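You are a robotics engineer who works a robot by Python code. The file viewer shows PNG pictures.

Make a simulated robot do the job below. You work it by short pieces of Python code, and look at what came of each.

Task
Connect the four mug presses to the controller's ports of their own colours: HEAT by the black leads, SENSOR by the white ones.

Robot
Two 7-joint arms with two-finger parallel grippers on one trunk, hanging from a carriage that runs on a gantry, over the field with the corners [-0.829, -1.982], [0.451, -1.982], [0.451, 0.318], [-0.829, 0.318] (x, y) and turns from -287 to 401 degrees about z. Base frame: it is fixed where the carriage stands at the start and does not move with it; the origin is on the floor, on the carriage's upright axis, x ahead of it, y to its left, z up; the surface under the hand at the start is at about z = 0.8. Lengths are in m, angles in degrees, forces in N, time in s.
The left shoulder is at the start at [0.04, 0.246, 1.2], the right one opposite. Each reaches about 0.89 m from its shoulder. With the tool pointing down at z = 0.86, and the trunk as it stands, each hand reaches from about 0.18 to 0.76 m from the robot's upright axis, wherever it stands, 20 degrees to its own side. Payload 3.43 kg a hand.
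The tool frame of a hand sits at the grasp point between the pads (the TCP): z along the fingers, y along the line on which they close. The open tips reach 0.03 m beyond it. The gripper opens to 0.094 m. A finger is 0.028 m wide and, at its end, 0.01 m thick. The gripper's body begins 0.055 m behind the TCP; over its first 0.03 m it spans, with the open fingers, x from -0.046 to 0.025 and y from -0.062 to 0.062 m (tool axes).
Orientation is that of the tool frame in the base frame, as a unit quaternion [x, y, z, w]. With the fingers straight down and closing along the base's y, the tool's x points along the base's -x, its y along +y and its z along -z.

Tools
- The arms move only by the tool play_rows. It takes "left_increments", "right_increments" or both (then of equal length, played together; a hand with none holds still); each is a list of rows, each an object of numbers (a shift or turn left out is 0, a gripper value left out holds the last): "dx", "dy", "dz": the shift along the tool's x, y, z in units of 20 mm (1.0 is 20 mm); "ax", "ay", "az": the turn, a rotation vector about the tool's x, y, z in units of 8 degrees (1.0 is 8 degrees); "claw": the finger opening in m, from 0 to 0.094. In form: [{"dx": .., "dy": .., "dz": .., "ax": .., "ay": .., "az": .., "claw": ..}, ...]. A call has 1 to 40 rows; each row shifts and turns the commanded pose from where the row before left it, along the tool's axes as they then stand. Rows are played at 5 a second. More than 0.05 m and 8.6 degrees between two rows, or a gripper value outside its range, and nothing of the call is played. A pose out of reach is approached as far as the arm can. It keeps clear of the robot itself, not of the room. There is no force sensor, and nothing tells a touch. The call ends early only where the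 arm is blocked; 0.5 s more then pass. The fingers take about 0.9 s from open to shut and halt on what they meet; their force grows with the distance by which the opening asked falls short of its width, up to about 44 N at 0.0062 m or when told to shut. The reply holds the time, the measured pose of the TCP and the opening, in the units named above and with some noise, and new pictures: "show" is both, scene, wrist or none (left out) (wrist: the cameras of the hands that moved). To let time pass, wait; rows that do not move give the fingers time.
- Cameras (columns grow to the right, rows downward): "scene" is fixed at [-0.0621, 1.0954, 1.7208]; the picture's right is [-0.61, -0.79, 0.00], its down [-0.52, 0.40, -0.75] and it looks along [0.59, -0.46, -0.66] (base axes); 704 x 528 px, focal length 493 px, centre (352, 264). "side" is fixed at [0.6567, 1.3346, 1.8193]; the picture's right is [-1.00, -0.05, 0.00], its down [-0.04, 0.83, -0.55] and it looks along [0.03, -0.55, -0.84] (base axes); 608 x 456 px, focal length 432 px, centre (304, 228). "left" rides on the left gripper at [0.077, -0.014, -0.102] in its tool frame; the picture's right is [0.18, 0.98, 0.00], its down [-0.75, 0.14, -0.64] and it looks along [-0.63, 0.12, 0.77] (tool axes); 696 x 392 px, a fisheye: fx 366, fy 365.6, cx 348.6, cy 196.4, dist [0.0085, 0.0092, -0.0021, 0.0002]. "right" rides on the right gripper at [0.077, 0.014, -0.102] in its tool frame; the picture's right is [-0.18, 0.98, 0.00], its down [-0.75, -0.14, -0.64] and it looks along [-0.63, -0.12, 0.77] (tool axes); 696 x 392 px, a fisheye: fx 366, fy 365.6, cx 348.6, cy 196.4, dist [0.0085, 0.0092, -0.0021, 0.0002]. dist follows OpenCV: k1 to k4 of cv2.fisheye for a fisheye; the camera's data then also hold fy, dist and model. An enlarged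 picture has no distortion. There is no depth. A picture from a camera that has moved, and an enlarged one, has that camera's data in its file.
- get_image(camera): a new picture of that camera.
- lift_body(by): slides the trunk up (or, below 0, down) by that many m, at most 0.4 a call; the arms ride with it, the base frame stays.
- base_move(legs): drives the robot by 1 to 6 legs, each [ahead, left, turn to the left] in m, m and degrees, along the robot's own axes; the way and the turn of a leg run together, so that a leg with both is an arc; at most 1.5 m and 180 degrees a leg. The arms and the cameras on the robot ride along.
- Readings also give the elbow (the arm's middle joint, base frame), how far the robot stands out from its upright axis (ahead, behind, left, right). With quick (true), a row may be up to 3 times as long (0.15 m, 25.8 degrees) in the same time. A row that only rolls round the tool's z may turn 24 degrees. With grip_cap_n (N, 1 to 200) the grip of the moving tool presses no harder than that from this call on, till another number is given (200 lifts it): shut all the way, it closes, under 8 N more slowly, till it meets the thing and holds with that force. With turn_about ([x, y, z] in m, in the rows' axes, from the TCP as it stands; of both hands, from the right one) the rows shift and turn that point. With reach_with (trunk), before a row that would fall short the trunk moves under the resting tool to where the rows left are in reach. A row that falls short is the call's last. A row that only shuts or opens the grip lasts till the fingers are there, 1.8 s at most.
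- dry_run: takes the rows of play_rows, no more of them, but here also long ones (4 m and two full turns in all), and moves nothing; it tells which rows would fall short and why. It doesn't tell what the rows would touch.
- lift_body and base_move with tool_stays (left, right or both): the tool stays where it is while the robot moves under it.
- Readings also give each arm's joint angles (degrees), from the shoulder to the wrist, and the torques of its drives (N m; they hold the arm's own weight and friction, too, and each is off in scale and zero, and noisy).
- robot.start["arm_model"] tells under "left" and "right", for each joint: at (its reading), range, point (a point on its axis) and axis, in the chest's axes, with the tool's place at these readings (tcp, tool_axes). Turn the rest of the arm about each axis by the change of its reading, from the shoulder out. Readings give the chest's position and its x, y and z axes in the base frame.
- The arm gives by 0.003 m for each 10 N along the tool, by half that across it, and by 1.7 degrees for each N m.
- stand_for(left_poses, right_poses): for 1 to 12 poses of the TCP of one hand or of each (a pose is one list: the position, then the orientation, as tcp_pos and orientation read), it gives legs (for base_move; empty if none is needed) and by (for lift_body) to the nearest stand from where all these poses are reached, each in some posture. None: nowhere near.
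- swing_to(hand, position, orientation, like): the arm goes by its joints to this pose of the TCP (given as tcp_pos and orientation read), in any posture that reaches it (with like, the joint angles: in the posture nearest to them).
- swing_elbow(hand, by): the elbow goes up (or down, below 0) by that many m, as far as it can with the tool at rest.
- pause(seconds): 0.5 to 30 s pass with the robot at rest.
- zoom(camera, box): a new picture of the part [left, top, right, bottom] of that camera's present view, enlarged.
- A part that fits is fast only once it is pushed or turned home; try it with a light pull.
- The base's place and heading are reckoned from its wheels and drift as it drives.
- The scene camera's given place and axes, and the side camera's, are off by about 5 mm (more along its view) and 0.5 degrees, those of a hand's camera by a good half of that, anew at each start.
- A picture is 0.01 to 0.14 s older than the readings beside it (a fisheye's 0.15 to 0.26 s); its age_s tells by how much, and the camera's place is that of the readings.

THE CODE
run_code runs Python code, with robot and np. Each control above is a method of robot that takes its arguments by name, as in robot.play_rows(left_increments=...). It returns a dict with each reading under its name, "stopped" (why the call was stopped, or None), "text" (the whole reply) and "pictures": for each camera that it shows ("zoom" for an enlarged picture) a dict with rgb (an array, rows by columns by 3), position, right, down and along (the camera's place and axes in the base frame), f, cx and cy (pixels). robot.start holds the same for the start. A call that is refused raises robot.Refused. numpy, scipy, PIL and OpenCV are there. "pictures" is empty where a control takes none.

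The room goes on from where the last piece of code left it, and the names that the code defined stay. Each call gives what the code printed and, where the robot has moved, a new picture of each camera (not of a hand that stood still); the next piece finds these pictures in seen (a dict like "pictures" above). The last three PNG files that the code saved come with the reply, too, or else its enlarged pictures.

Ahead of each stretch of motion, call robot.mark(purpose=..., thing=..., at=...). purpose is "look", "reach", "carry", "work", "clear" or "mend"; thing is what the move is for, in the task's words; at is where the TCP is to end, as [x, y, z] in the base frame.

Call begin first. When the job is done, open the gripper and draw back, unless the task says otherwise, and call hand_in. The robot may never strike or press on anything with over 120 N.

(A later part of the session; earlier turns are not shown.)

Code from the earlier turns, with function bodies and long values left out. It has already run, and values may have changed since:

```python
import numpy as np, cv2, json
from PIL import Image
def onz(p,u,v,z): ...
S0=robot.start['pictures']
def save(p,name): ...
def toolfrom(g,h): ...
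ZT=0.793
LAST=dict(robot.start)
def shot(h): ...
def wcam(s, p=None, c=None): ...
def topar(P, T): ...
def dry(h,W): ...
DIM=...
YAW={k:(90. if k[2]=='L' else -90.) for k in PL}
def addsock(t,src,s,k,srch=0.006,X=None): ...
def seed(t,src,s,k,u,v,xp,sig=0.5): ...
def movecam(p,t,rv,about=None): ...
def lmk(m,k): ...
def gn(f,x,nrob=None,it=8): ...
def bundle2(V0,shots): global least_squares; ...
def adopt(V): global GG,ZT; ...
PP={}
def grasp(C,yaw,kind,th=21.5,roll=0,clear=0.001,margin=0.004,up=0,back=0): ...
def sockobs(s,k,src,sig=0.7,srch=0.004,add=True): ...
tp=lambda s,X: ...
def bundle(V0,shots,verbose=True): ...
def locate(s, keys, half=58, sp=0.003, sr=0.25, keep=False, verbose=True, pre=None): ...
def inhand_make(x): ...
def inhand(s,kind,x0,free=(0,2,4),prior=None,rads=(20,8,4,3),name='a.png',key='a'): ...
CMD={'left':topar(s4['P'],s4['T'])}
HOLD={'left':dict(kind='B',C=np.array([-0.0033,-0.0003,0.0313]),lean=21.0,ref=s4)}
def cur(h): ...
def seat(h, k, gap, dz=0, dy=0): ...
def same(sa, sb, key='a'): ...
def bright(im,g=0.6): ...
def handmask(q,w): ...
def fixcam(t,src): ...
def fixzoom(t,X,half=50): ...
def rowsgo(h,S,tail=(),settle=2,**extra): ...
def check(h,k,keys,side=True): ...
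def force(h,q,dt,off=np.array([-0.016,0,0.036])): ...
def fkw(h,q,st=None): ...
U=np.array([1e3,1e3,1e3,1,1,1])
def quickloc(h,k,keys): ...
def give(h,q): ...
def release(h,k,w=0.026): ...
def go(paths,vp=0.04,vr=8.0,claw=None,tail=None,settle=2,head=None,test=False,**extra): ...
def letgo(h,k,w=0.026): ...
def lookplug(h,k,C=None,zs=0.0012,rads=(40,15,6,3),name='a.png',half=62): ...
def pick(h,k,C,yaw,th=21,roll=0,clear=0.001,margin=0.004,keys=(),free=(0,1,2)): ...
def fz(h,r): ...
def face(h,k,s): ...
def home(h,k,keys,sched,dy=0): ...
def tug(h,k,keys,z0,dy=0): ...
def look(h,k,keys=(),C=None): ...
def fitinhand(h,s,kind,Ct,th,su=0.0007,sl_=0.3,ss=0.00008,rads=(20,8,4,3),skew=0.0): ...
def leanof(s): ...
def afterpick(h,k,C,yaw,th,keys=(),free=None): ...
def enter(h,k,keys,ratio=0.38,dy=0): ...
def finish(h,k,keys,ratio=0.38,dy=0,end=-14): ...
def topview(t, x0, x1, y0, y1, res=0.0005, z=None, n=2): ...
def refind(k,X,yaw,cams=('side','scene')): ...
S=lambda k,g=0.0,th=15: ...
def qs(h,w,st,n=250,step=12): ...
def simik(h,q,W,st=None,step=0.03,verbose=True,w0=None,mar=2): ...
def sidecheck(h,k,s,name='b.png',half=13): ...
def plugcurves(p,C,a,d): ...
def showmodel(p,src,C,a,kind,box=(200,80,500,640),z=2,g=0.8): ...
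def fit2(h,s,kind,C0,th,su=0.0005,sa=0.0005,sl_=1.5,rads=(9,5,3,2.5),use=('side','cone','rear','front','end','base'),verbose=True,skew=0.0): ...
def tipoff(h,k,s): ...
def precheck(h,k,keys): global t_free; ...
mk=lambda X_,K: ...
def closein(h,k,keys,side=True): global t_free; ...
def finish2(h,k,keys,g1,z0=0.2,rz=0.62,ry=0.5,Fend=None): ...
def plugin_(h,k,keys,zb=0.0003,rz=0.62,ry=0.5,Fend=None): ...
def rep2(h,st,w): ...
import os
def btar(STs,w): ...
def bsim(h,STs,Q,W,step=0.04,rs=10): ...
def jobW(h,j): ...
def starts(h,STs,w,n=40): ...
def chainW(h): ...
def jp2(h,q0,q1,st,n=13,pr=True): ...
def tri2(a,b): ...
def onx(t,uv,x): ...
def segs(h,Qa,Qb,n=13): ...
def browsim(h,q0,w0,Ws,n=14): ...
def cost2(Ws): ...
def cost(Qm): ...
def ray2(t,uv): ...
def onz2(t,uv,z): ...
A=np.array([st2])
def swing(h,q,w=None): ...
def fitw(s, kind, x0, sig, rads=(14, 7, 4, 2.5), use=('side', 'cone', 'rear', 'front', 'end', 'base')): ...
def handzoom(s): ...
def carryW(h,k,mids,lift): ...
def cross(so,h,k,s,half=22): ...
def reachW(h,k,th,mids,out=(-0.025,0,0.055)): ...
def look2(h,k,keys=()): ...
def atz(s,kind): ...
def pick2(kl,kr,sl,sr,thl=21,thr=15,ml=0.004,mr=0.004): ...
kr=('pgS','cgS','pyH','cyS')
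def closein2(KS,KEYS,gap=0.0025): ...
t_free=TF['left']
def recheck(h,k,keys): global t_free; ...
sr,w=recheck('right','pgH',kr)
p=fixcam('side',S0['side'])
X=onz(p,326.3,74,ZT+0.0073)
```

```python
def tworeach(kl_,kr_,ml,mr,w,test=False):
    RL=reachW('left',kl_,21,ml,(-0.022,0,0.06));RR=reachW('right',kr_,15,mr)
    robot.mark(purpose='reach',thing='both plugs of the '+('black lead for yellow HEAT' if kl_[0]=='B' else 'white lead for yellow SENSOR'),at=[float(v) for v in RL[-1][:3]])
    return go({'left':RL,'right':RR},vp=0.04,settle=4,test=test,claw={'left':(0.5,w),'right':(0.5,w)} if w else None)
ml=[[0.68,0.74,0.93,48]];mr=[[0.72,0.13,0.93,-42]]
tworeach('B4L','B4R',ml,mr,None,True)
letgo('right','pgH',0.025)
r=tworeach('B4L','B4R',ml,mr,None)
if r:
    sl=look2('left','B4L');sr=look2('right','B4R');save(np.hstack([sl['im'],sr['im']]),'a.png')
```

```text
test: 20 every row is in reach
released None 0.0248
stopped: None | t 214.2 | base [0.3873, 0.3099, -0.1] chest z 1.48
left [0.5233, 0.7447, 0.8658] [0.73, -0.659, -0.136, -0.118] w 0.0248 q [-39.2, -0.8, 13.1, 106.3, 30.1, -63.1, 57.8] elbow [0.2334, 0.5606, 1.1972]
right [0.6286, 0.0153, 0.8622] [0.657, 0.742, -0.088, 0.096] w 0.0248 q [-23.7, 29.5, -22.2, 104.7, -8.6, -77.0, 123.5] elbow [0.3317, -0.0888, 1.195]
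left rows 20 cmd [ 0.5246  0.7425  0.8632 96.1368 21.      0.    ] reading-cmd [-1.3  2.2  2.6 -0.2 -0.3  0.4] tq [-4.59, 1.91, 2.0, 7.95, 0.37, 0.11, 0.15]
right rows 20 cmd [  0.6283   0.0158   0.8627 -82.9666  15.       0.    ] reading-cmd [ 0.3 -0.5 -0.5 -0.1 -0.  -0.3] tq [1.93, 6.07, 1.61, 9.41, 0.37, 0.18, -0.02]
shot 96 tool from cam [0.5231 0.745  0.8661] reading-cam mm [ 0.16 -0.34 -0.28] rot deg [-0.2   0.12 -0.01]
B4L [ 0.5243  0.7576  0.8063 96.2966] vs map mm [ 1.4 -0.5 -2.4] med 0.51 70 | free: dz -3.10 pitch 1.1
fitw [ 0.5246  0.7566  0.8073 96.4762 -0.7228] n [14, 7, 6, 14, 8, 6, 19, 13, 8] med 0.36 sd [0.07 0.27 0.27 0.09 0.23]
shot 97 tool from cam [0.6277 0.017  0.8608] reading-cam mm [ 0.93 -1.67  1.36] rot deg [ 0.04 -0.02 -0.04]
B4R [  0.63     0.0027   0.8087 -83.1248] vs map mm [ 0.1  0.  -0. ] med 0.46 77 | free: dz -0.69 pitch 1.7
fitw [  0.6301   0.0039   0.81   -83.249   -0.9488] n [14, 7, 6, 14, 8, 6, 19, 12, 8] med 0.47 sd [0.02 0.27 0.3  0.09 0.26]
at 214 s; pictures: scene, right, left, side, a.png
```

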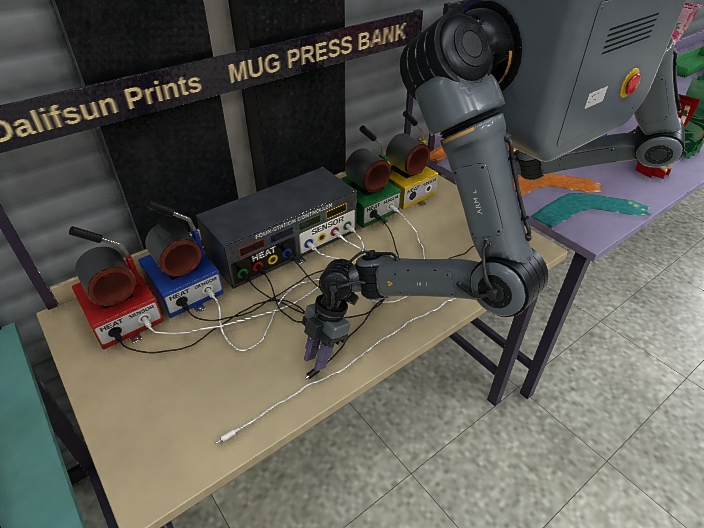

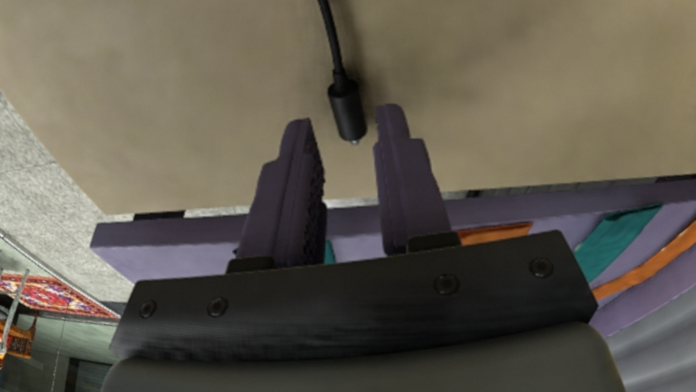

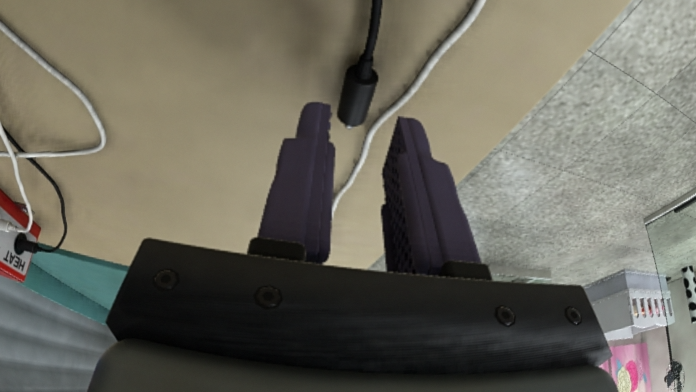

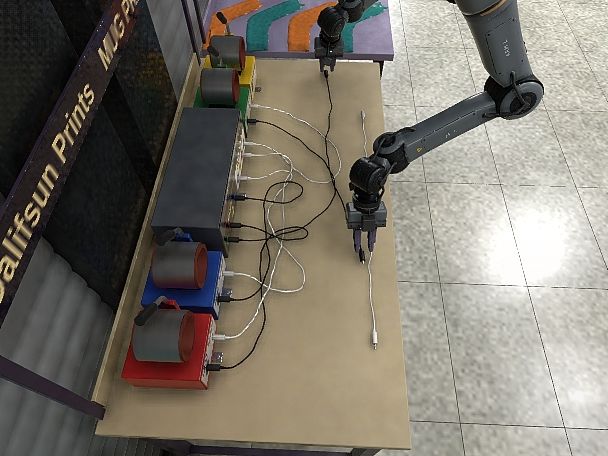

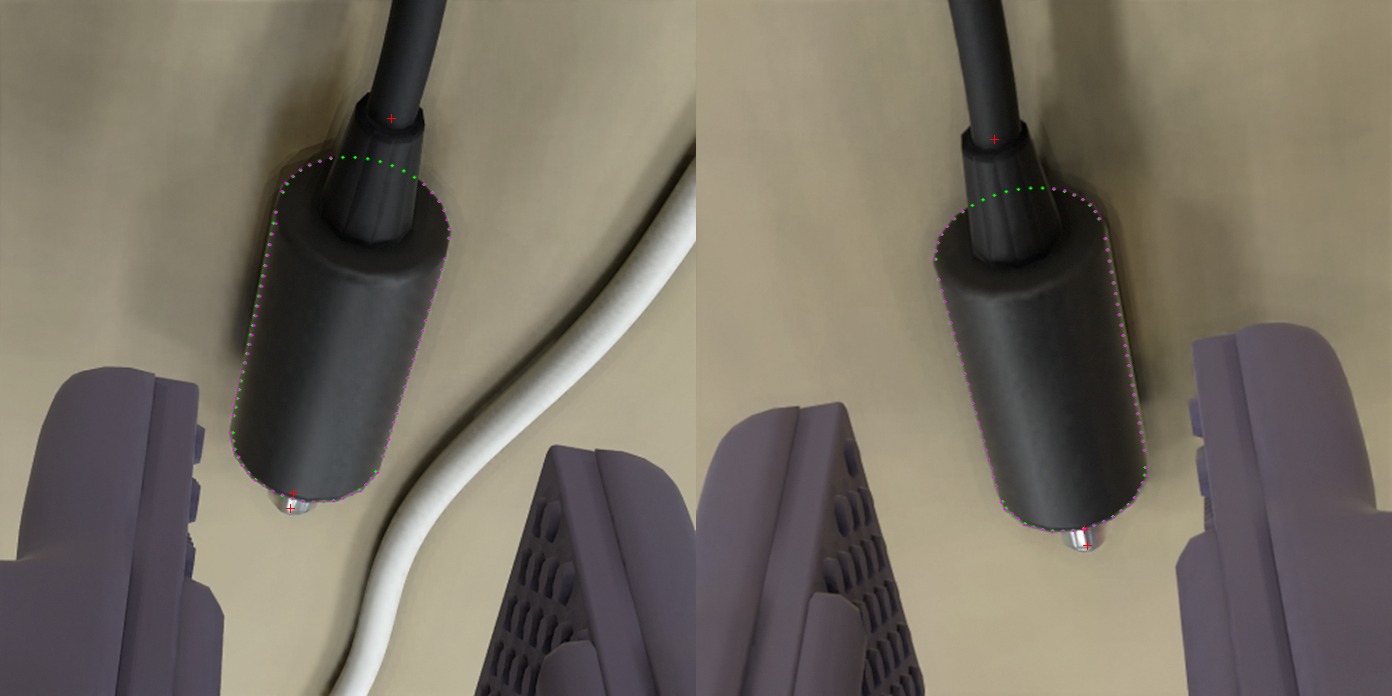

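```python
def atz(s,kind):
    x=s['xw'];c=wcam(s)['position'];d=x[:3]-c;z0=ZT+DIM[kind]['R'];off=0.5*(s['Pr'][2]+toolfrom(s['g'],s['h'])[0][2])-s['P'][2]
    z=0.15*z0+0.5*(x[2]-(0.0003 if kind=='B' else 0))+0.35*(z0-off);return c+d*(z-c[2])/d[2],0.5*(x[3]+s['x'][3])
robot.mark(purpose='reach',thing='both plugs of the black lead for yellow HEAT',at=[float(v) for v in CMD['left'][:3]-[0,0,0.028]])
pick2('B4L','B4R',sl,sr)
```

```text
[0.5245 0.757  0.8069] 96.38637507197156 [0.6301 0.0036 0.8096] -83.18687305083029
stopped: None | t 216.5 | base [0.3873, 0.3099, -0.1] chest z 1.48
left [0.5254, 0.7453, 0.8334] [0.732, -0.656, -0.138, -0.119] w 0.0133 q [-36.1, -1.9, 14.6, 99.6, 27.5, -59.1, 59.2] elbow [0.2545, 0.5531, 1.1877]
right [0.6287, 0.0149, 0.8362] [0.657, 0.742, -0.088, 0.096] w 0.013 q [-21.3, 29.5, -25.3, 99.2, -6.5, -73.4, 123.6] elbow [0.3439, -0.0905, 1.1903]
left rows 8 cmd [ 0.526   0.7434  0.8334 96.3864 21.      0.    ] reading-cmd [-0.6  1.9  0.  -0.   0.   0.4] tq [-3.8, 1.5, 1.83, 7.47, 0.42, 0.17, 0.18]
right rows 8 cmd [  0.6288   0.0147   0.8357 -83.1869  15.       0.    ] reading-cmd [-0.1  0.2  0.5  0.1 -0.  -0.3] tq [2.23, 5.6, 1.45, 8.14, 0.51, 0.17, 0.04]
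shot 98 tool from cam [0.5249 0.7463 0.8336] reading-cam mm [ 0.48 -0.97 -0.23] rot deg [ 0.08 -0.07 -0.12]
expected in hand [-3.27  0.   29.65] lean 20.966392777930835
fit along,side,up,lean,skew [-0.24 -0.3   0.88 20.69  0.13] sd [0.26 0.06 0.21 0.23 0.11] n [20, 7, 9] med 0.96 C [-3.35 -0.3  28.73]
shot 99 tool from cam [0.6277 0.0156 0.836 ] reading-cam mm [ 1.04 -0.67  0.16] rot deg [ 0.26  0.07 -0.08]
expected in hand [-4.07  0.   28.07] lean 15.10529131949168
fit along,side,up,lean,skew [ 0.29  0.14 -1.04 15.05  0.03] sd [0.23 0.05 0.23 0.25 0.11] n [19, 9, 9] med 0.72 C [-4.07  0.14 29.15]
along,side,up,lean,skew [-0.21 -0.27  0.15 20.93  0.26] sd [0.27 0.06 0.21 0.2  0.13] n [0, 5, 3, 12, 7, 5, 6, 11, 8] med 0.47 tip side -0.16 up 0.05
along,side,up,lean,skew [ 0.26  0.12 -0.23 14.85 -0.01] sd [0.25 0.05 0.23 0.21 0.12] n [12, 8, 6, 0, 4, 3, 8, 12, 10] med 0.42 tip side 0.12 up -0.15
at 217 s; pictures: scene, right, left, side, a.png, b.png, c.png
```

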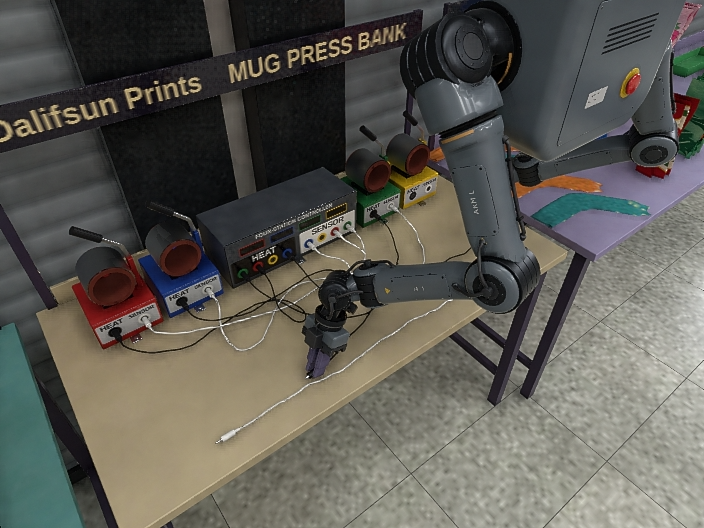

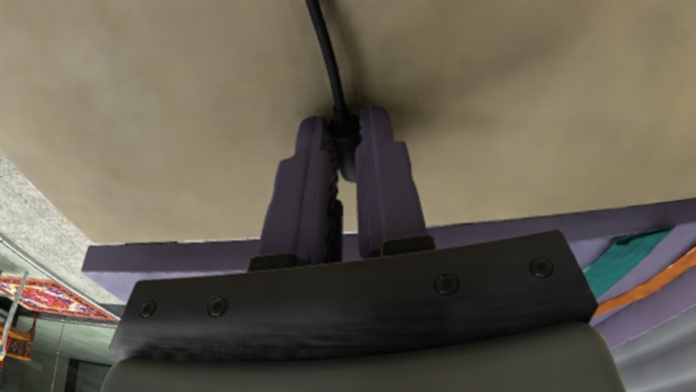

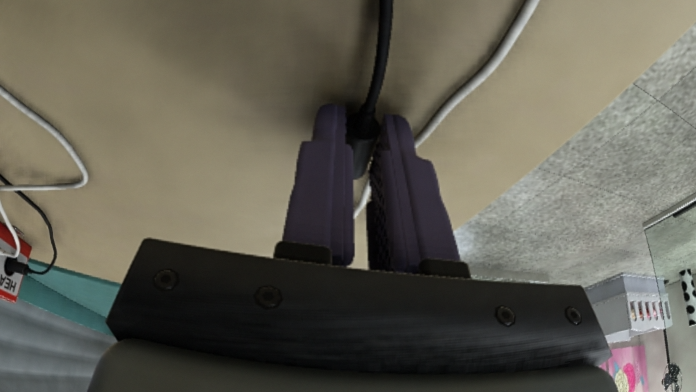

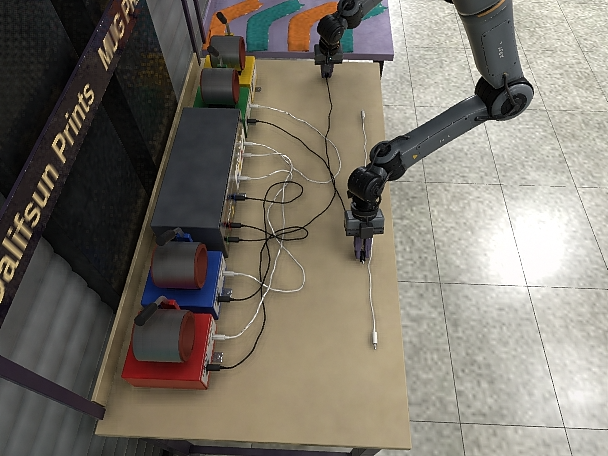

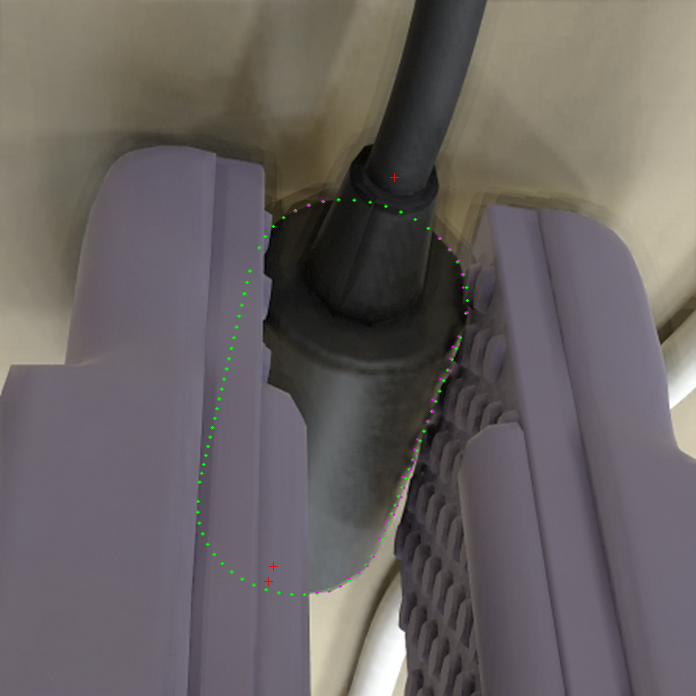

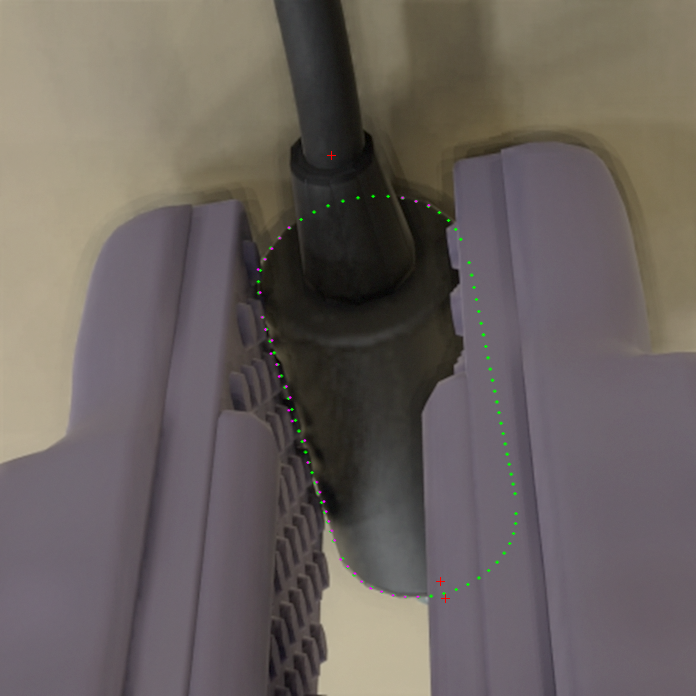

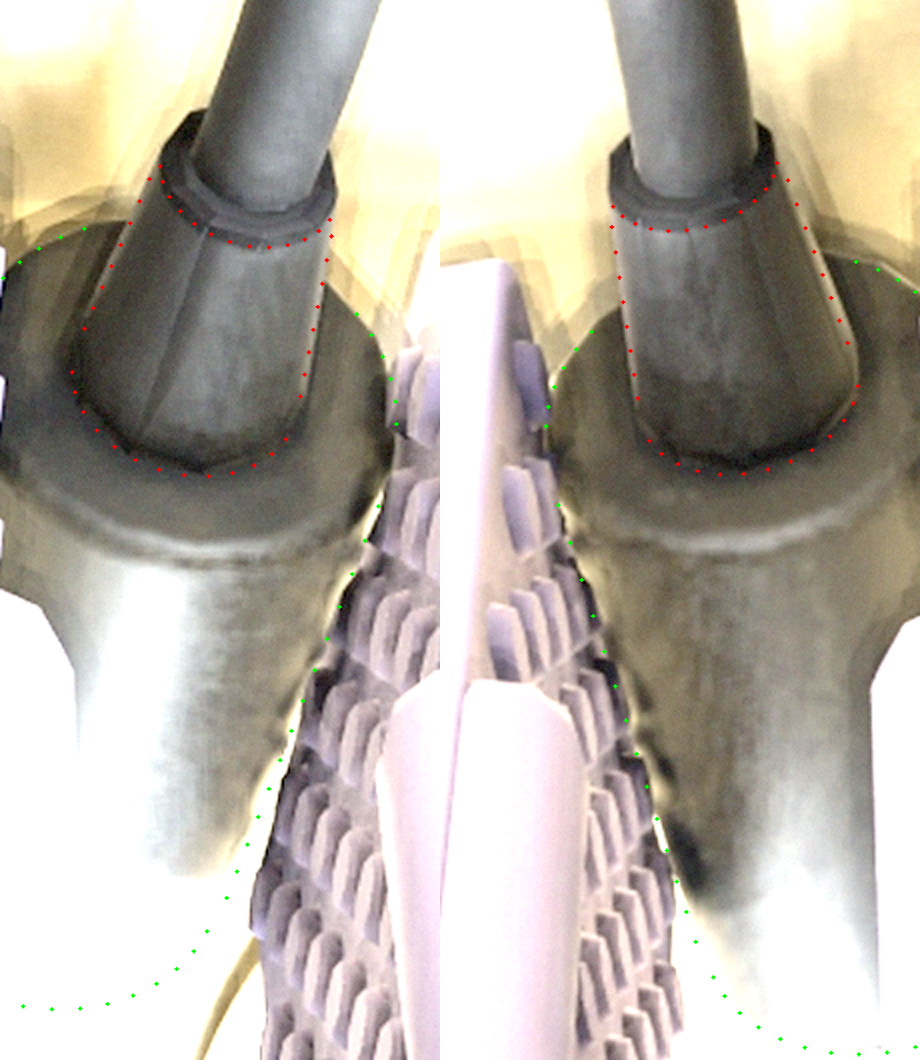

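```python
PL=carryW('left','cyH',[[0.68,0.665,0.93,45]],[0.005,-0.015,0.06]);PR=carryW('right','pyH',[[0.71,0.10,0.915,-42]],[0.005,0.015,0.06])
robot.mark(purpose='carry',thing='black lead to the yellow HEAT port and the yellow press',at=[float(v) for v in PL[-1][:3]])
r=go({'left':PL,'right':PR},vp=0.03,vr=7,settle=4)
TF={h:np.array(LAST[h+'_joint torques']) for h in('left','right')}
kl=('cgH','cyS','cbS','cbH','crH');kr=('pyS','pgS','pgH')
if r:
    sl=precheck('left','cyH',kl);sr=precheck('right','pyH',kr)
    save(np.vstack([np.asarray(Image.open('b.png')),np.asarray(Image.open('d.png'))]),'b.png');os.remove('d.png');os.remove('c.png')
```

```text
stopped: None | t 221.0 | base [0.3873, 0.3099, -0.1] chest z 1.4795
left [0.8351, 0.6509, 0.8661] [0.001, 0.984, 0.0, 0.177] w 0.0134 q [-5.2, 11.3, 6.7, 83.0, -23.7, -55.8, 18.8] elbow [0.4276, 0.625, 1.1478]
right [0.8365, 0.128, 0.8665] [0.002, 0.991, 0.002, 0.132] w 0.013 q [14.6, 26.4, -42.2, 80.8, -36.1, -56.4, 77.0] elbow [0.5269, -0.069, 1.1845]
left rows 22 cmd [ 0.8351  0.6485  0.8667  0.0686 20.6872  0.    ] reading-cmd [ 0.   2.4 -0.6 -0.2 -0.3  0. ] tq [6.88, 4.05, 2.09, 8.93, 0.12, 0.32, 0.11]
right rows 22 cmd [ 0.8375  0.1275  0.8681  0.0686 15.0455  0.    ] reading-cmd [-1.   0.5 -1.6 -0.3  0.1  0.3] tq [11.4, 4.57, 4.1, 9.01, 0.69, 0.38, 0.0]
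shot 100 tool from cam [0.8358 0.651  0.8667] reading-cam mm [-0.66 -0.14 -0.63] rot deg [ 0.01  0.12 -0.07]
crH not found 30
located [ 0.8354  0.6488  0.8668 -0.0699 20.5173 -0.0257] shift mm [-0.39 -2.19  0.04] deg [-0.04  0.   -0.03] sd [0.19 0.16 0.23] 
   n [('cgH', 86), ('cyS', 146), ('cbS', 107), ('cbH', 97)] res [ 0.  -0.1 -0.1  0.1 -0.2  0.7 -0.   0.2 -0.1 -0.1 -0.1 -0.2]
loc-cmd [ 0.28  0.37  0.04 -0.14 -0.17 -0.03]
along,side,up,lean,skew [-0.21 -0.27  0.15 20.93  0.26] sd [0.27 0.06 0.21 0.2  0.13] n [0, 5, 3, 12, 7, 5, 6, 11, 8] med 0.47 tip side -0.16 up 0.05
along,side,up,lean,skew [-0.39 -0.26  0.3  20.79  0.72] sd [0.26 0.06 0.21 0.21 0.13] n [0, 7, 3, 14, 7, 4, 6, 10, 11] med 0.60 tip side 0.04 up 0.26
tip [-7.8   0.26 -0.07] give [0.6707 0.0002 0.5095]
side px per mm: x [-5.76 -0.2 ] y [-0.77  4.72] z [-0.81 -3.35] socket at [252.8 224. ] tip at [297.5 227. ]
shot 101 tool from cam [0.8367 0.1277 0.8672] reading-cam mm [-0.22  0.32 -0.67] rot deg [ 0.06  0.09 -0.15]
located [ 0.8376  0.1279  0.8681 -0.0589 15.2716  0.3108] shift mm [0.91 0.19 0.94] deg [ 0.11 -0.01 -0.01] sd [0.15 0.21 0.2 ] 
   n [('pyS', 146), ('pgS', 113), ('pgH', 87)] res [-0.2 -0.  -1.   0.2  0.1 -1.1  0.1 -0.2  0.1]
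loc-cmd [ 0.12  0.33 -0.02 -0.13  0.23  0.31]
along,side,up,lean,skew [ 0.26  0.12 -0.23 14.85 -0.01] sd [0.25 0.05 0.23 0.21 0.12] n [12, 8, 6, 0, 4, 3, 8, 12, 10] med 0.42 tip side 0.12 up -0.15
along,side,up,lean,skew [ 0.02  0.11 -0.05 14.88 -0.42] sd [0.25 0.06 0.24 0.22 0.13] n [8, 7, 6, 0, 7, 3, 7, 10, 13] med 0.48 tip side -0.06 up 0.02
tip [-7.77  0.39  0.12] give [ 0.7067 -0.049   0.47  ]
side px per mm: x [-4.66 -0.13] y [-0.5   3.08] z [-0.47 -3.83] socket at [253.2 224.6] tip at [289.1 226.3]
at 221 s; pictures: scene, right, left, side, a.png, b.png
```

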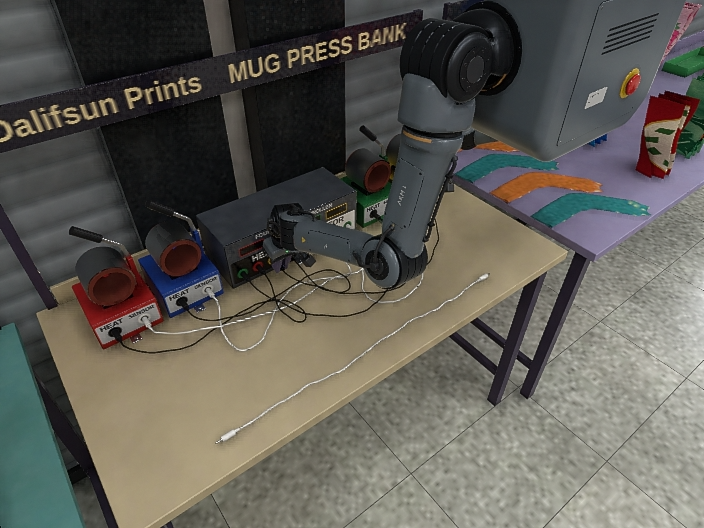

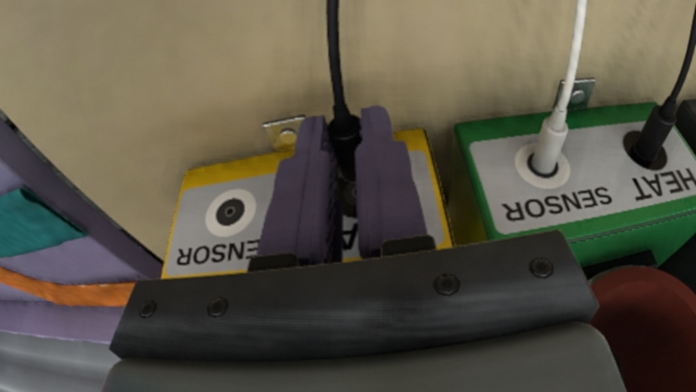

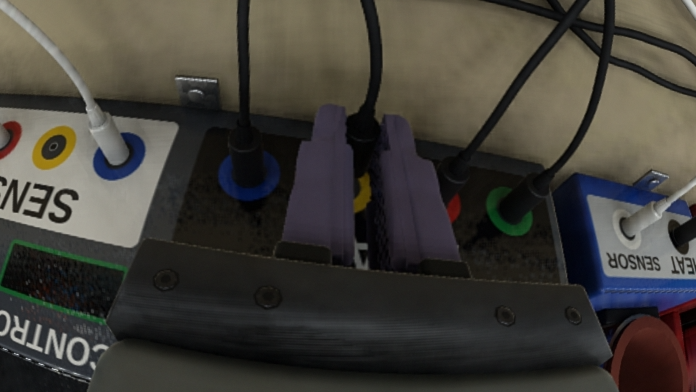

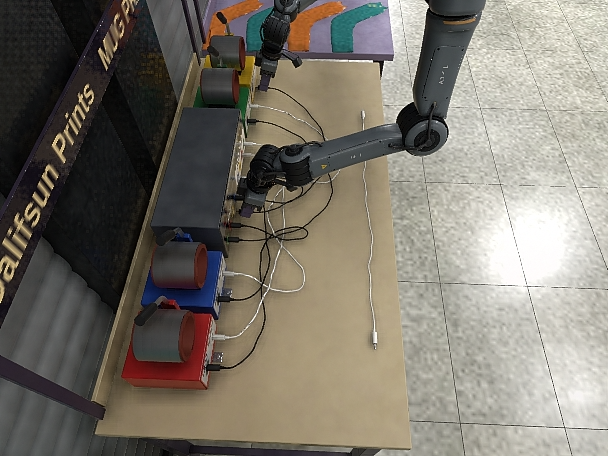

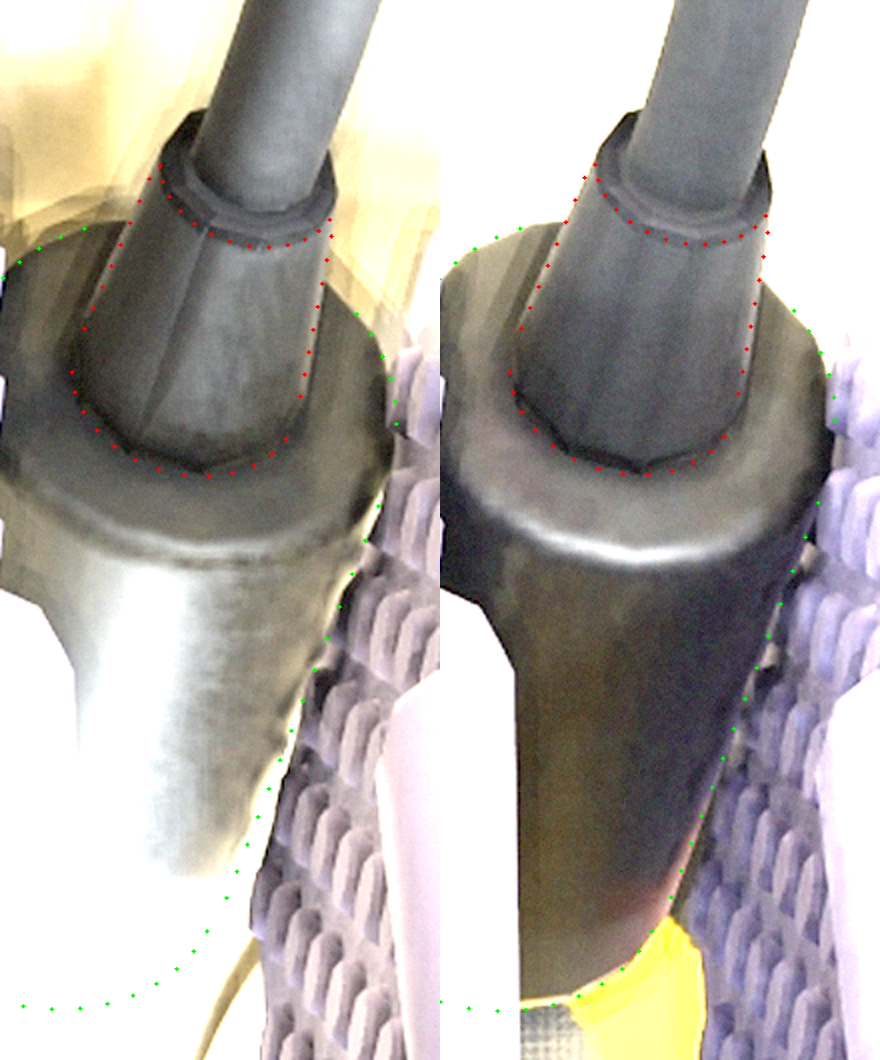

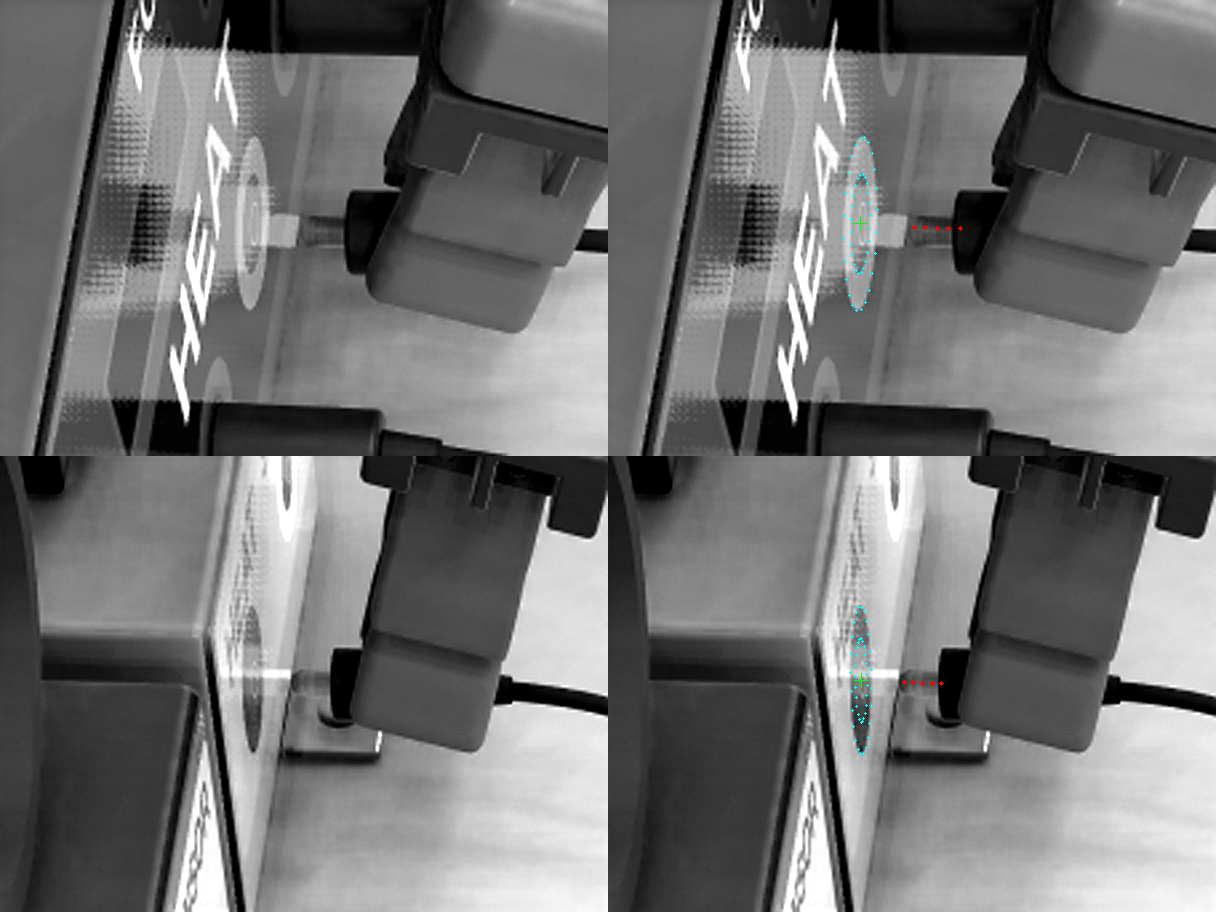

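```python
HOLD['left']['C']=HOLD['left']['C']+sl['T'].T@np.array([0.0004,0.00025,-0.0006]);t_free=TF['left'];kl=('cgH','cyS','cbS','cbH')
s=plugin_('left','cyH',kl,zb=0.0004)
```

```text
stopped None t 222.3 w 0.0134 q [-3.5, 11.3, 6.3, 81.5, -23.6, -56.0, 18.6] tq [8.69, 3.69, 2.27, 8.81, 0.28, 0.65, 0.18]
force [ 3.5  0.1 -2.1]
shot 102 tool from cam [0.8454 0.6502 0.8675] reading-cam mm [-0.52 -1.09 -0.43] rot deg [0.03 0.12 0.15]
face-socket [-7.6   0.01 -0.27] actual-cmd [-2.02  0.13 -0.59 -0.19 -0.17 -0.06]
ratio 0.48 dy -0.00 [[2.4, 2.3], [-0.8, 3.2], [-3.9, 4.1], [-7.1, 4.4], [-10.2, 5.2], [-13.3, 6.7]]
stopped None t 224.0 w 0.0133 q [-0.9, 11.1, 6.3, 79.3, -24.2, -58.0, 18.6] tq [19.61, 3.68, 2.88, 15.01, 0.96, 3.56, 0.15]
force [15.4 -0.7  4.4]
shot 103 tool from cam [0.8533 0.6512 0.8671] reading-cam mm [ 0.71 -1.7   1.45] rot deg [-0.06  0.21 -0.  ]
face-socket [ 0.14  0.11 -0.08] actual-cmd [-12.4    0.16  -5.94  -0.12  -1.72   0.03]
stopped None t 225.1 w 0.0133 q [-2.8, 11.4, 5.8, 80.5, -22.8, -55.4, 18.4] tq [5.12, 3.51, 1.74, 7.7, -0.43, -0.53, 0.11]
force [-4.6 -1.   1.2]
shot 104 tool from cam [0.8528 0.65   0.8673] reading-cam mm [ 0.34  0.19 -0.16] rot deg [-0.12  0.18 -0.09]
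located [ 0.8522  0.6484  0.867   0.0432 21.0461  0.0351] shift mm [-0.58 -1.65 -0.3 ] deg [-0.08  0.   -0.05] sd [0.18 0.13 0.17] 
   n [('cgH', 89), ('cyS', 143), ('cbS', 106), ('cbH', 94)] res [-0.1 -0.1 -0.1  0.2 -0.2  1.  -0.2  0.2 -0.2  0.1 -0.  -0.1]
actual-cmd mm [ 3.41  0.13  0.81 -0.03  0.36  0.04]
plug face - socket mm [ 0.15  0.13 -0.19]
at 225 s; pictures: scene, left, side, a.png
```

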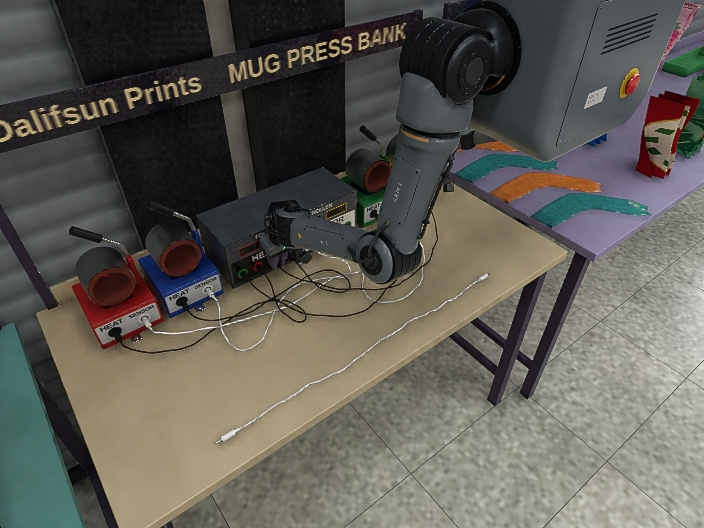

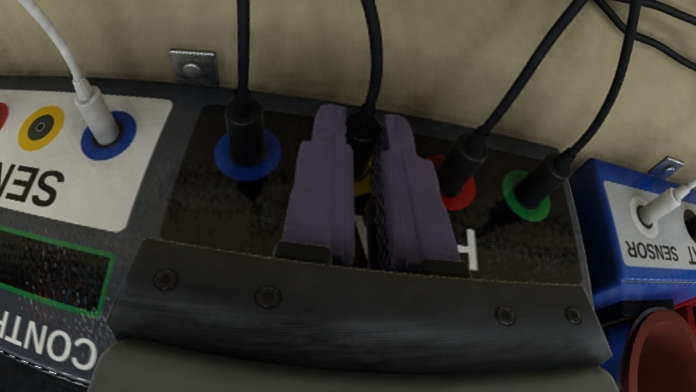

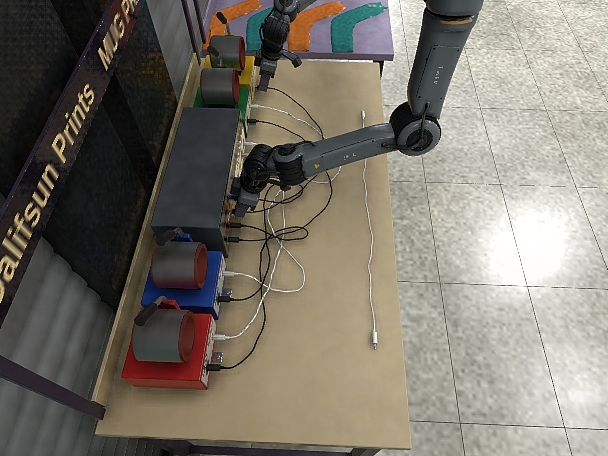

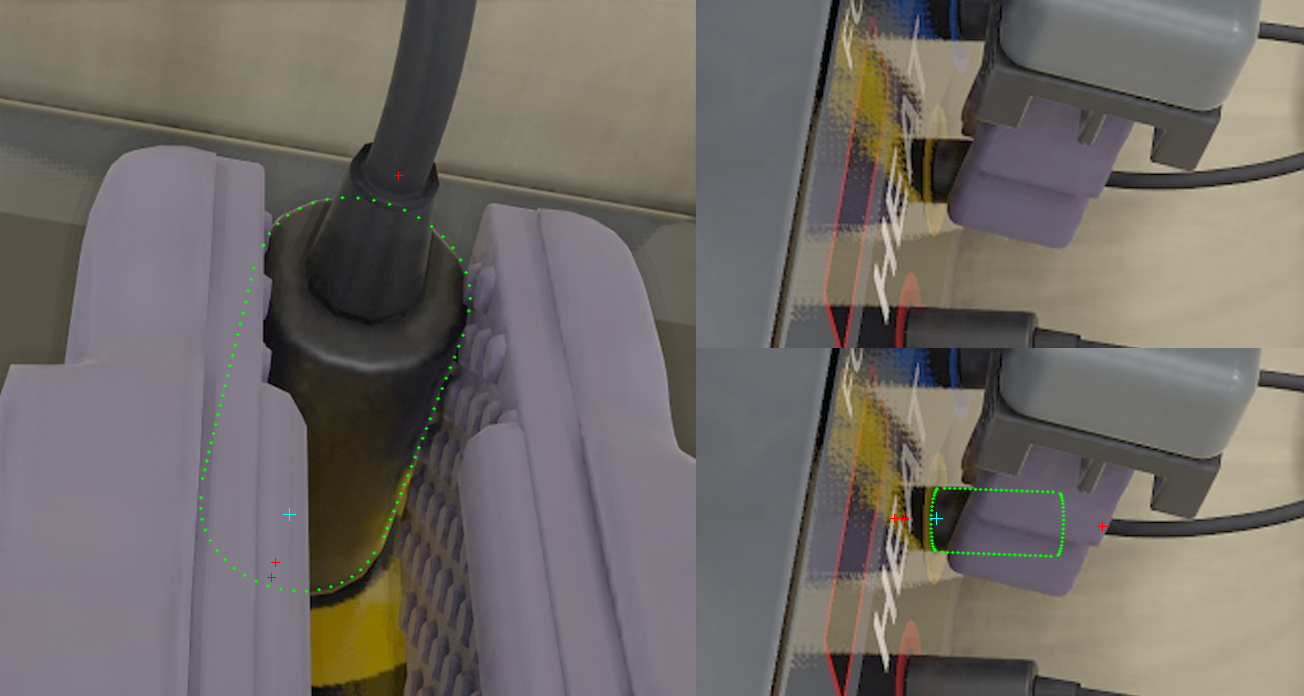

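```python
letgo('left','cyH',0.024);sr,w=recheck('right','pyH',kr);t=tipoff('right','pyH',sr)
if np.hypot(t[1],t[2])<1.1:
    CMD['right'][:3]=0.8*w[:3]+0.2*CMD['right'][:3];s=plugin_('right','pyH',kr,zb=0.0002)
```

```text
released None 0.0244
shot 105 tool from cam [0.8368 0.1293 0.8662] reading-cam mm [-0.23 -0.73  0.74] rot deg [ 0.04  0.03 -0.11]
loc-cmd [-0.1   0.05 -0.56 -0.02 -0.06 -0.01] tip [-7.89  0.43 -0.48]
side px per mm: x [-4.66 -0.13] y [-0.5   3.08] z [-0.47 -3.83] socket at [253.2 224.6] tip at [290.  228.7]
stopped None t 227.4 w 0.013 q [16.9, 25.6, -42.9, 78.1, -37.7, -55.8, 77.7] tq [14.13, 5.29, 5.51, 9.11, 1.25, 0.32, 0.04]
force [ 3.1 -1.6 -0.9]
shot 106 tool from cam [0.8473 0.128  0.8667] reading-cam mm [ 0.41 -1.03  1.29] rot deg [ 0.02  0.08 -0.18]
face-socket [-7.32 -0.27 -0.13] actual-cmd [-1.7  -0.21 -0.22 -0.06 -0.25 -0.05]
ratio 0.42 dy -0.03 [[2.3, 1.9], [-0.9, 2.7], [-4.1, 3.5], [-7.3, 3.7], [-10.5, 4.5], [-13.7, 5.8]]
stopped None t 229.1 w 0.013 q [18.8, 23.8, -41.3, 75.0, -40.7, -56.5, 77.3] tq [26.1, 2.96, 9.88, 12.13, 4.19, 1.07, 0.01]
force [18.5  0.2  1.9]
shot 107 tool from cam [0.8545 0.1276 0.8673] reading-cam mm [ 1.94 -0.01  1.16] rot deg [ 0.04 -0.01 -0.  ]
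face-socket [ 0.24 -0.23  0.12] actual-cmd [-12.58   0.21  -4.91   0.48  -1.83  -0.48]
stopped None t 230.2 w 0.013 q [17.4, 25.3, -43.1, 77.2, -36.8, -55.6, 76.6] tq [10.7, 4.8, 2.57, 8.07, -0.03, 0.15, 0.06]
force [-2.8 -0.9 -1.4]
shot 108 tool from cam [0.854  0.127  0.8666] reading-cam mm [1.78 2.07 0.28] rot deg [-0.05  0.16 -0.03]
located [ 0.8551  0.1274  0.868   0.239  15.2232 -0.2355] shift mm [1.05 0.32 1.42] deg [ 0.09 -0.01  0.03] sd [0.14 0.16 0.13] 
   n [('pyS', 145), ('pgS', 109), ('pgH', 90)] res [-0.1  0.  -0.6  0.1  0.  -1.1  0.2 -0.   0.1]
actual-cmd mm [ 3.58 -0.31  1.13  0.17  0.18 -0.24]
plug face - socket mm [ 0.15 -0.25 -0.01]
at 230 s; pictures: scene, right, left, side, b.png, a.png
```

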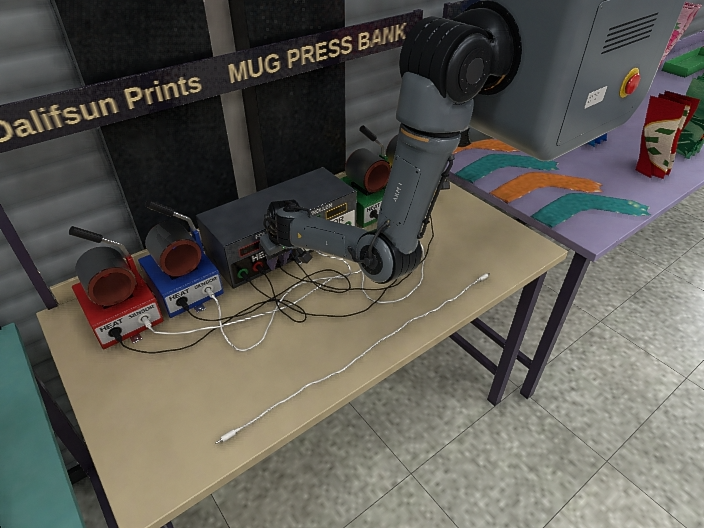

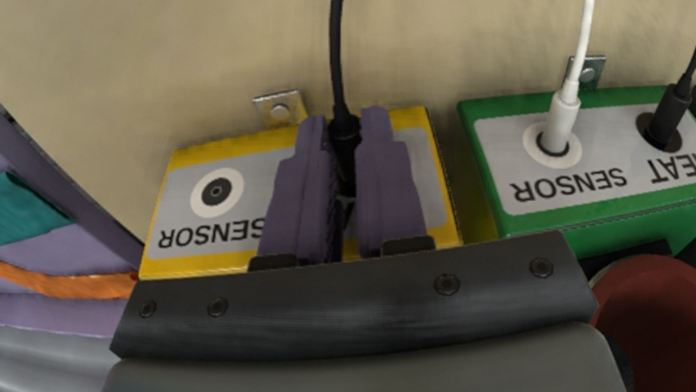

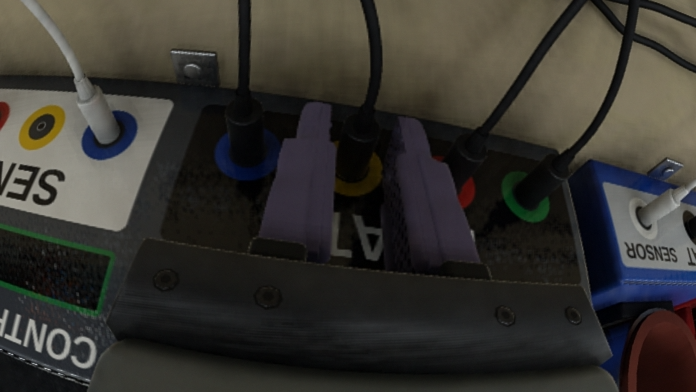

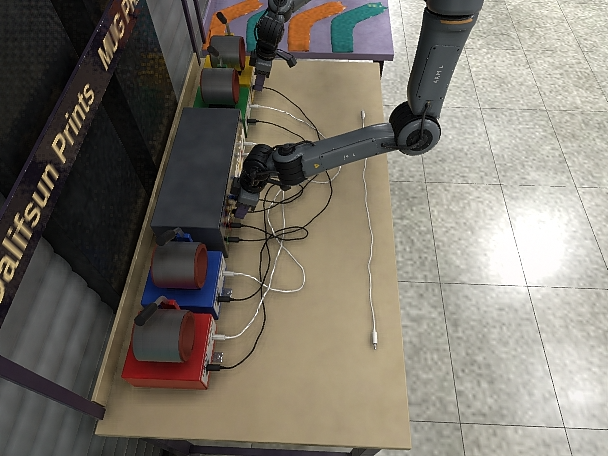

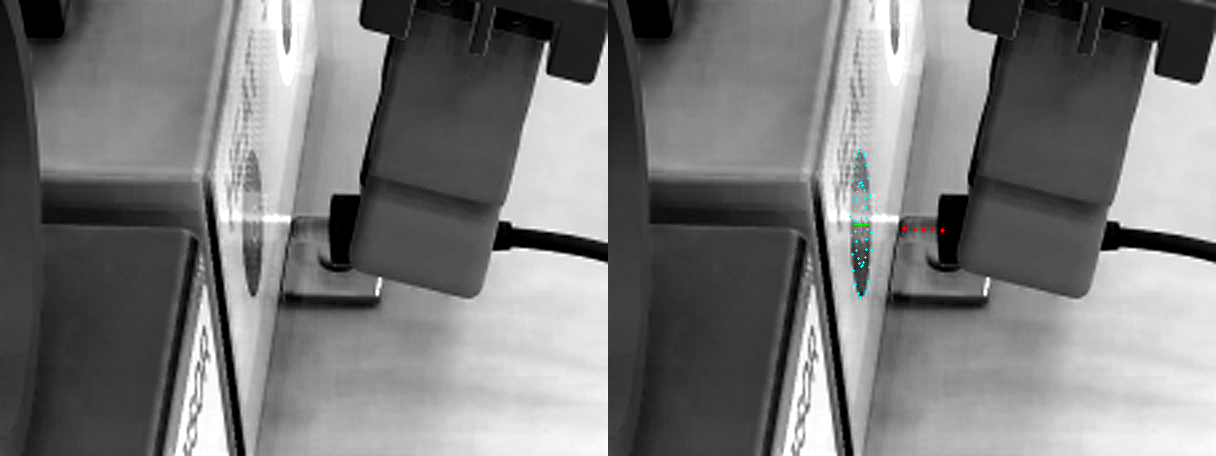

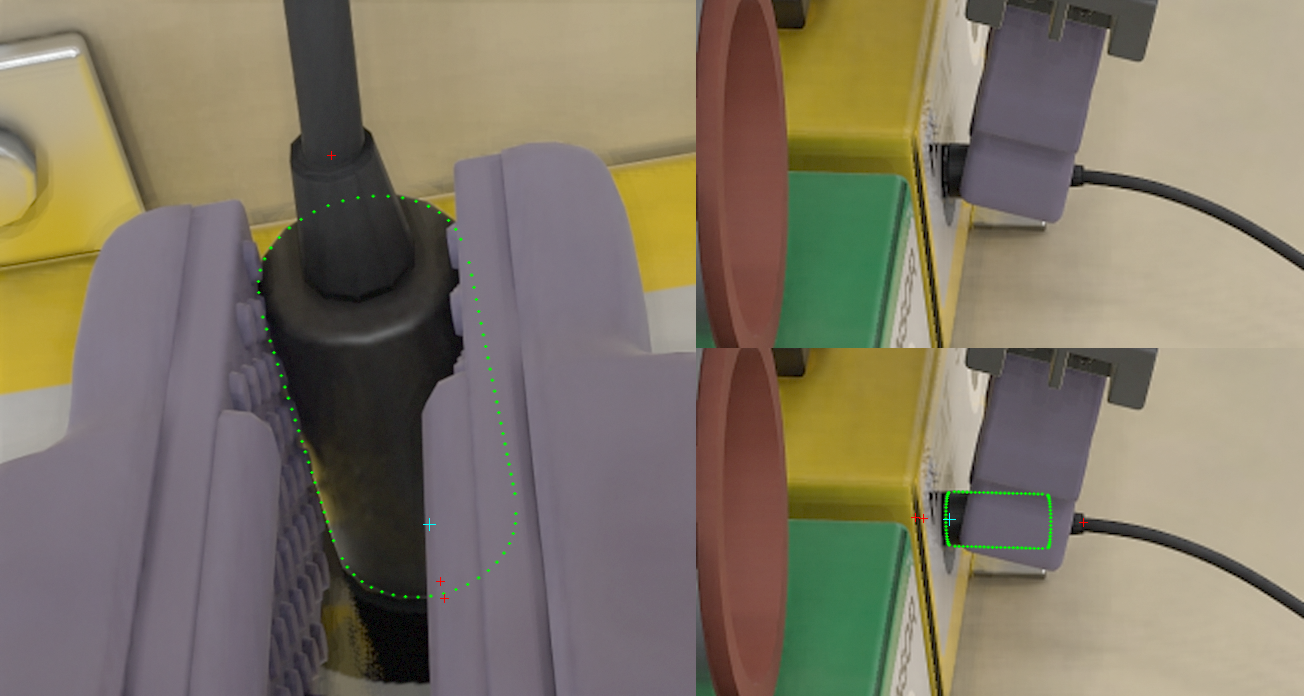

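```python
for k in('W4L','W4R'):refind(k,PP[k],YAW[k])
ml=[[0.68,0.80,0.93,45]];mr=[[0.66,0.19,0.93,-45]]
RL=reachW('left','W4L',21,ml,(-0.022,0,0.06));RR=reachW('right','W4R',15,mr);go({'left':RL,'right':RR},vp=0.04,test=True)
for h,R_ in(('left',RL),('right',RR)):
    W=[cur(h)]+R_+jobW(h,3)[1:];o,M,ez=bsim(h,A,np.array([LAST[h+'_joint angles']],float),W);print(h,np.round(M[0]),np.round(o[0,5]));print(dry(h,W[1:]))
save(topview('side',0.43,0.88,-0.06,1.05,0.0007),'a.png');save(topview('scene',0.43,0.88,-0.06,1.05,0.0007),'b.png')
```

```text
W4L [ 0.4998  0.9806  0.8075 90.1176] med 0.33 149 | free dz -0.2 pitch 0.3
W4R [  0.5037   0.2104   0.8075 -90.1989] med 0.31 152 | free dz -0.3 pitch 0.6
test: 18 every row is in reach
left [34. 31. 25. 21. 25. 28. 25. 20. 30. 32. 34.] [-19.   5.  56.  78.  -9. -53.  48.]
every row is in reach
right [47. 33. 25.  5.  4.  4.  4. 14. 33. 43. 29.] [ -3.  25. -75.  97.  -2. -86. 168.]
every row is in reach
at 230 s; pictures: scene, side, a.png, b.png
```

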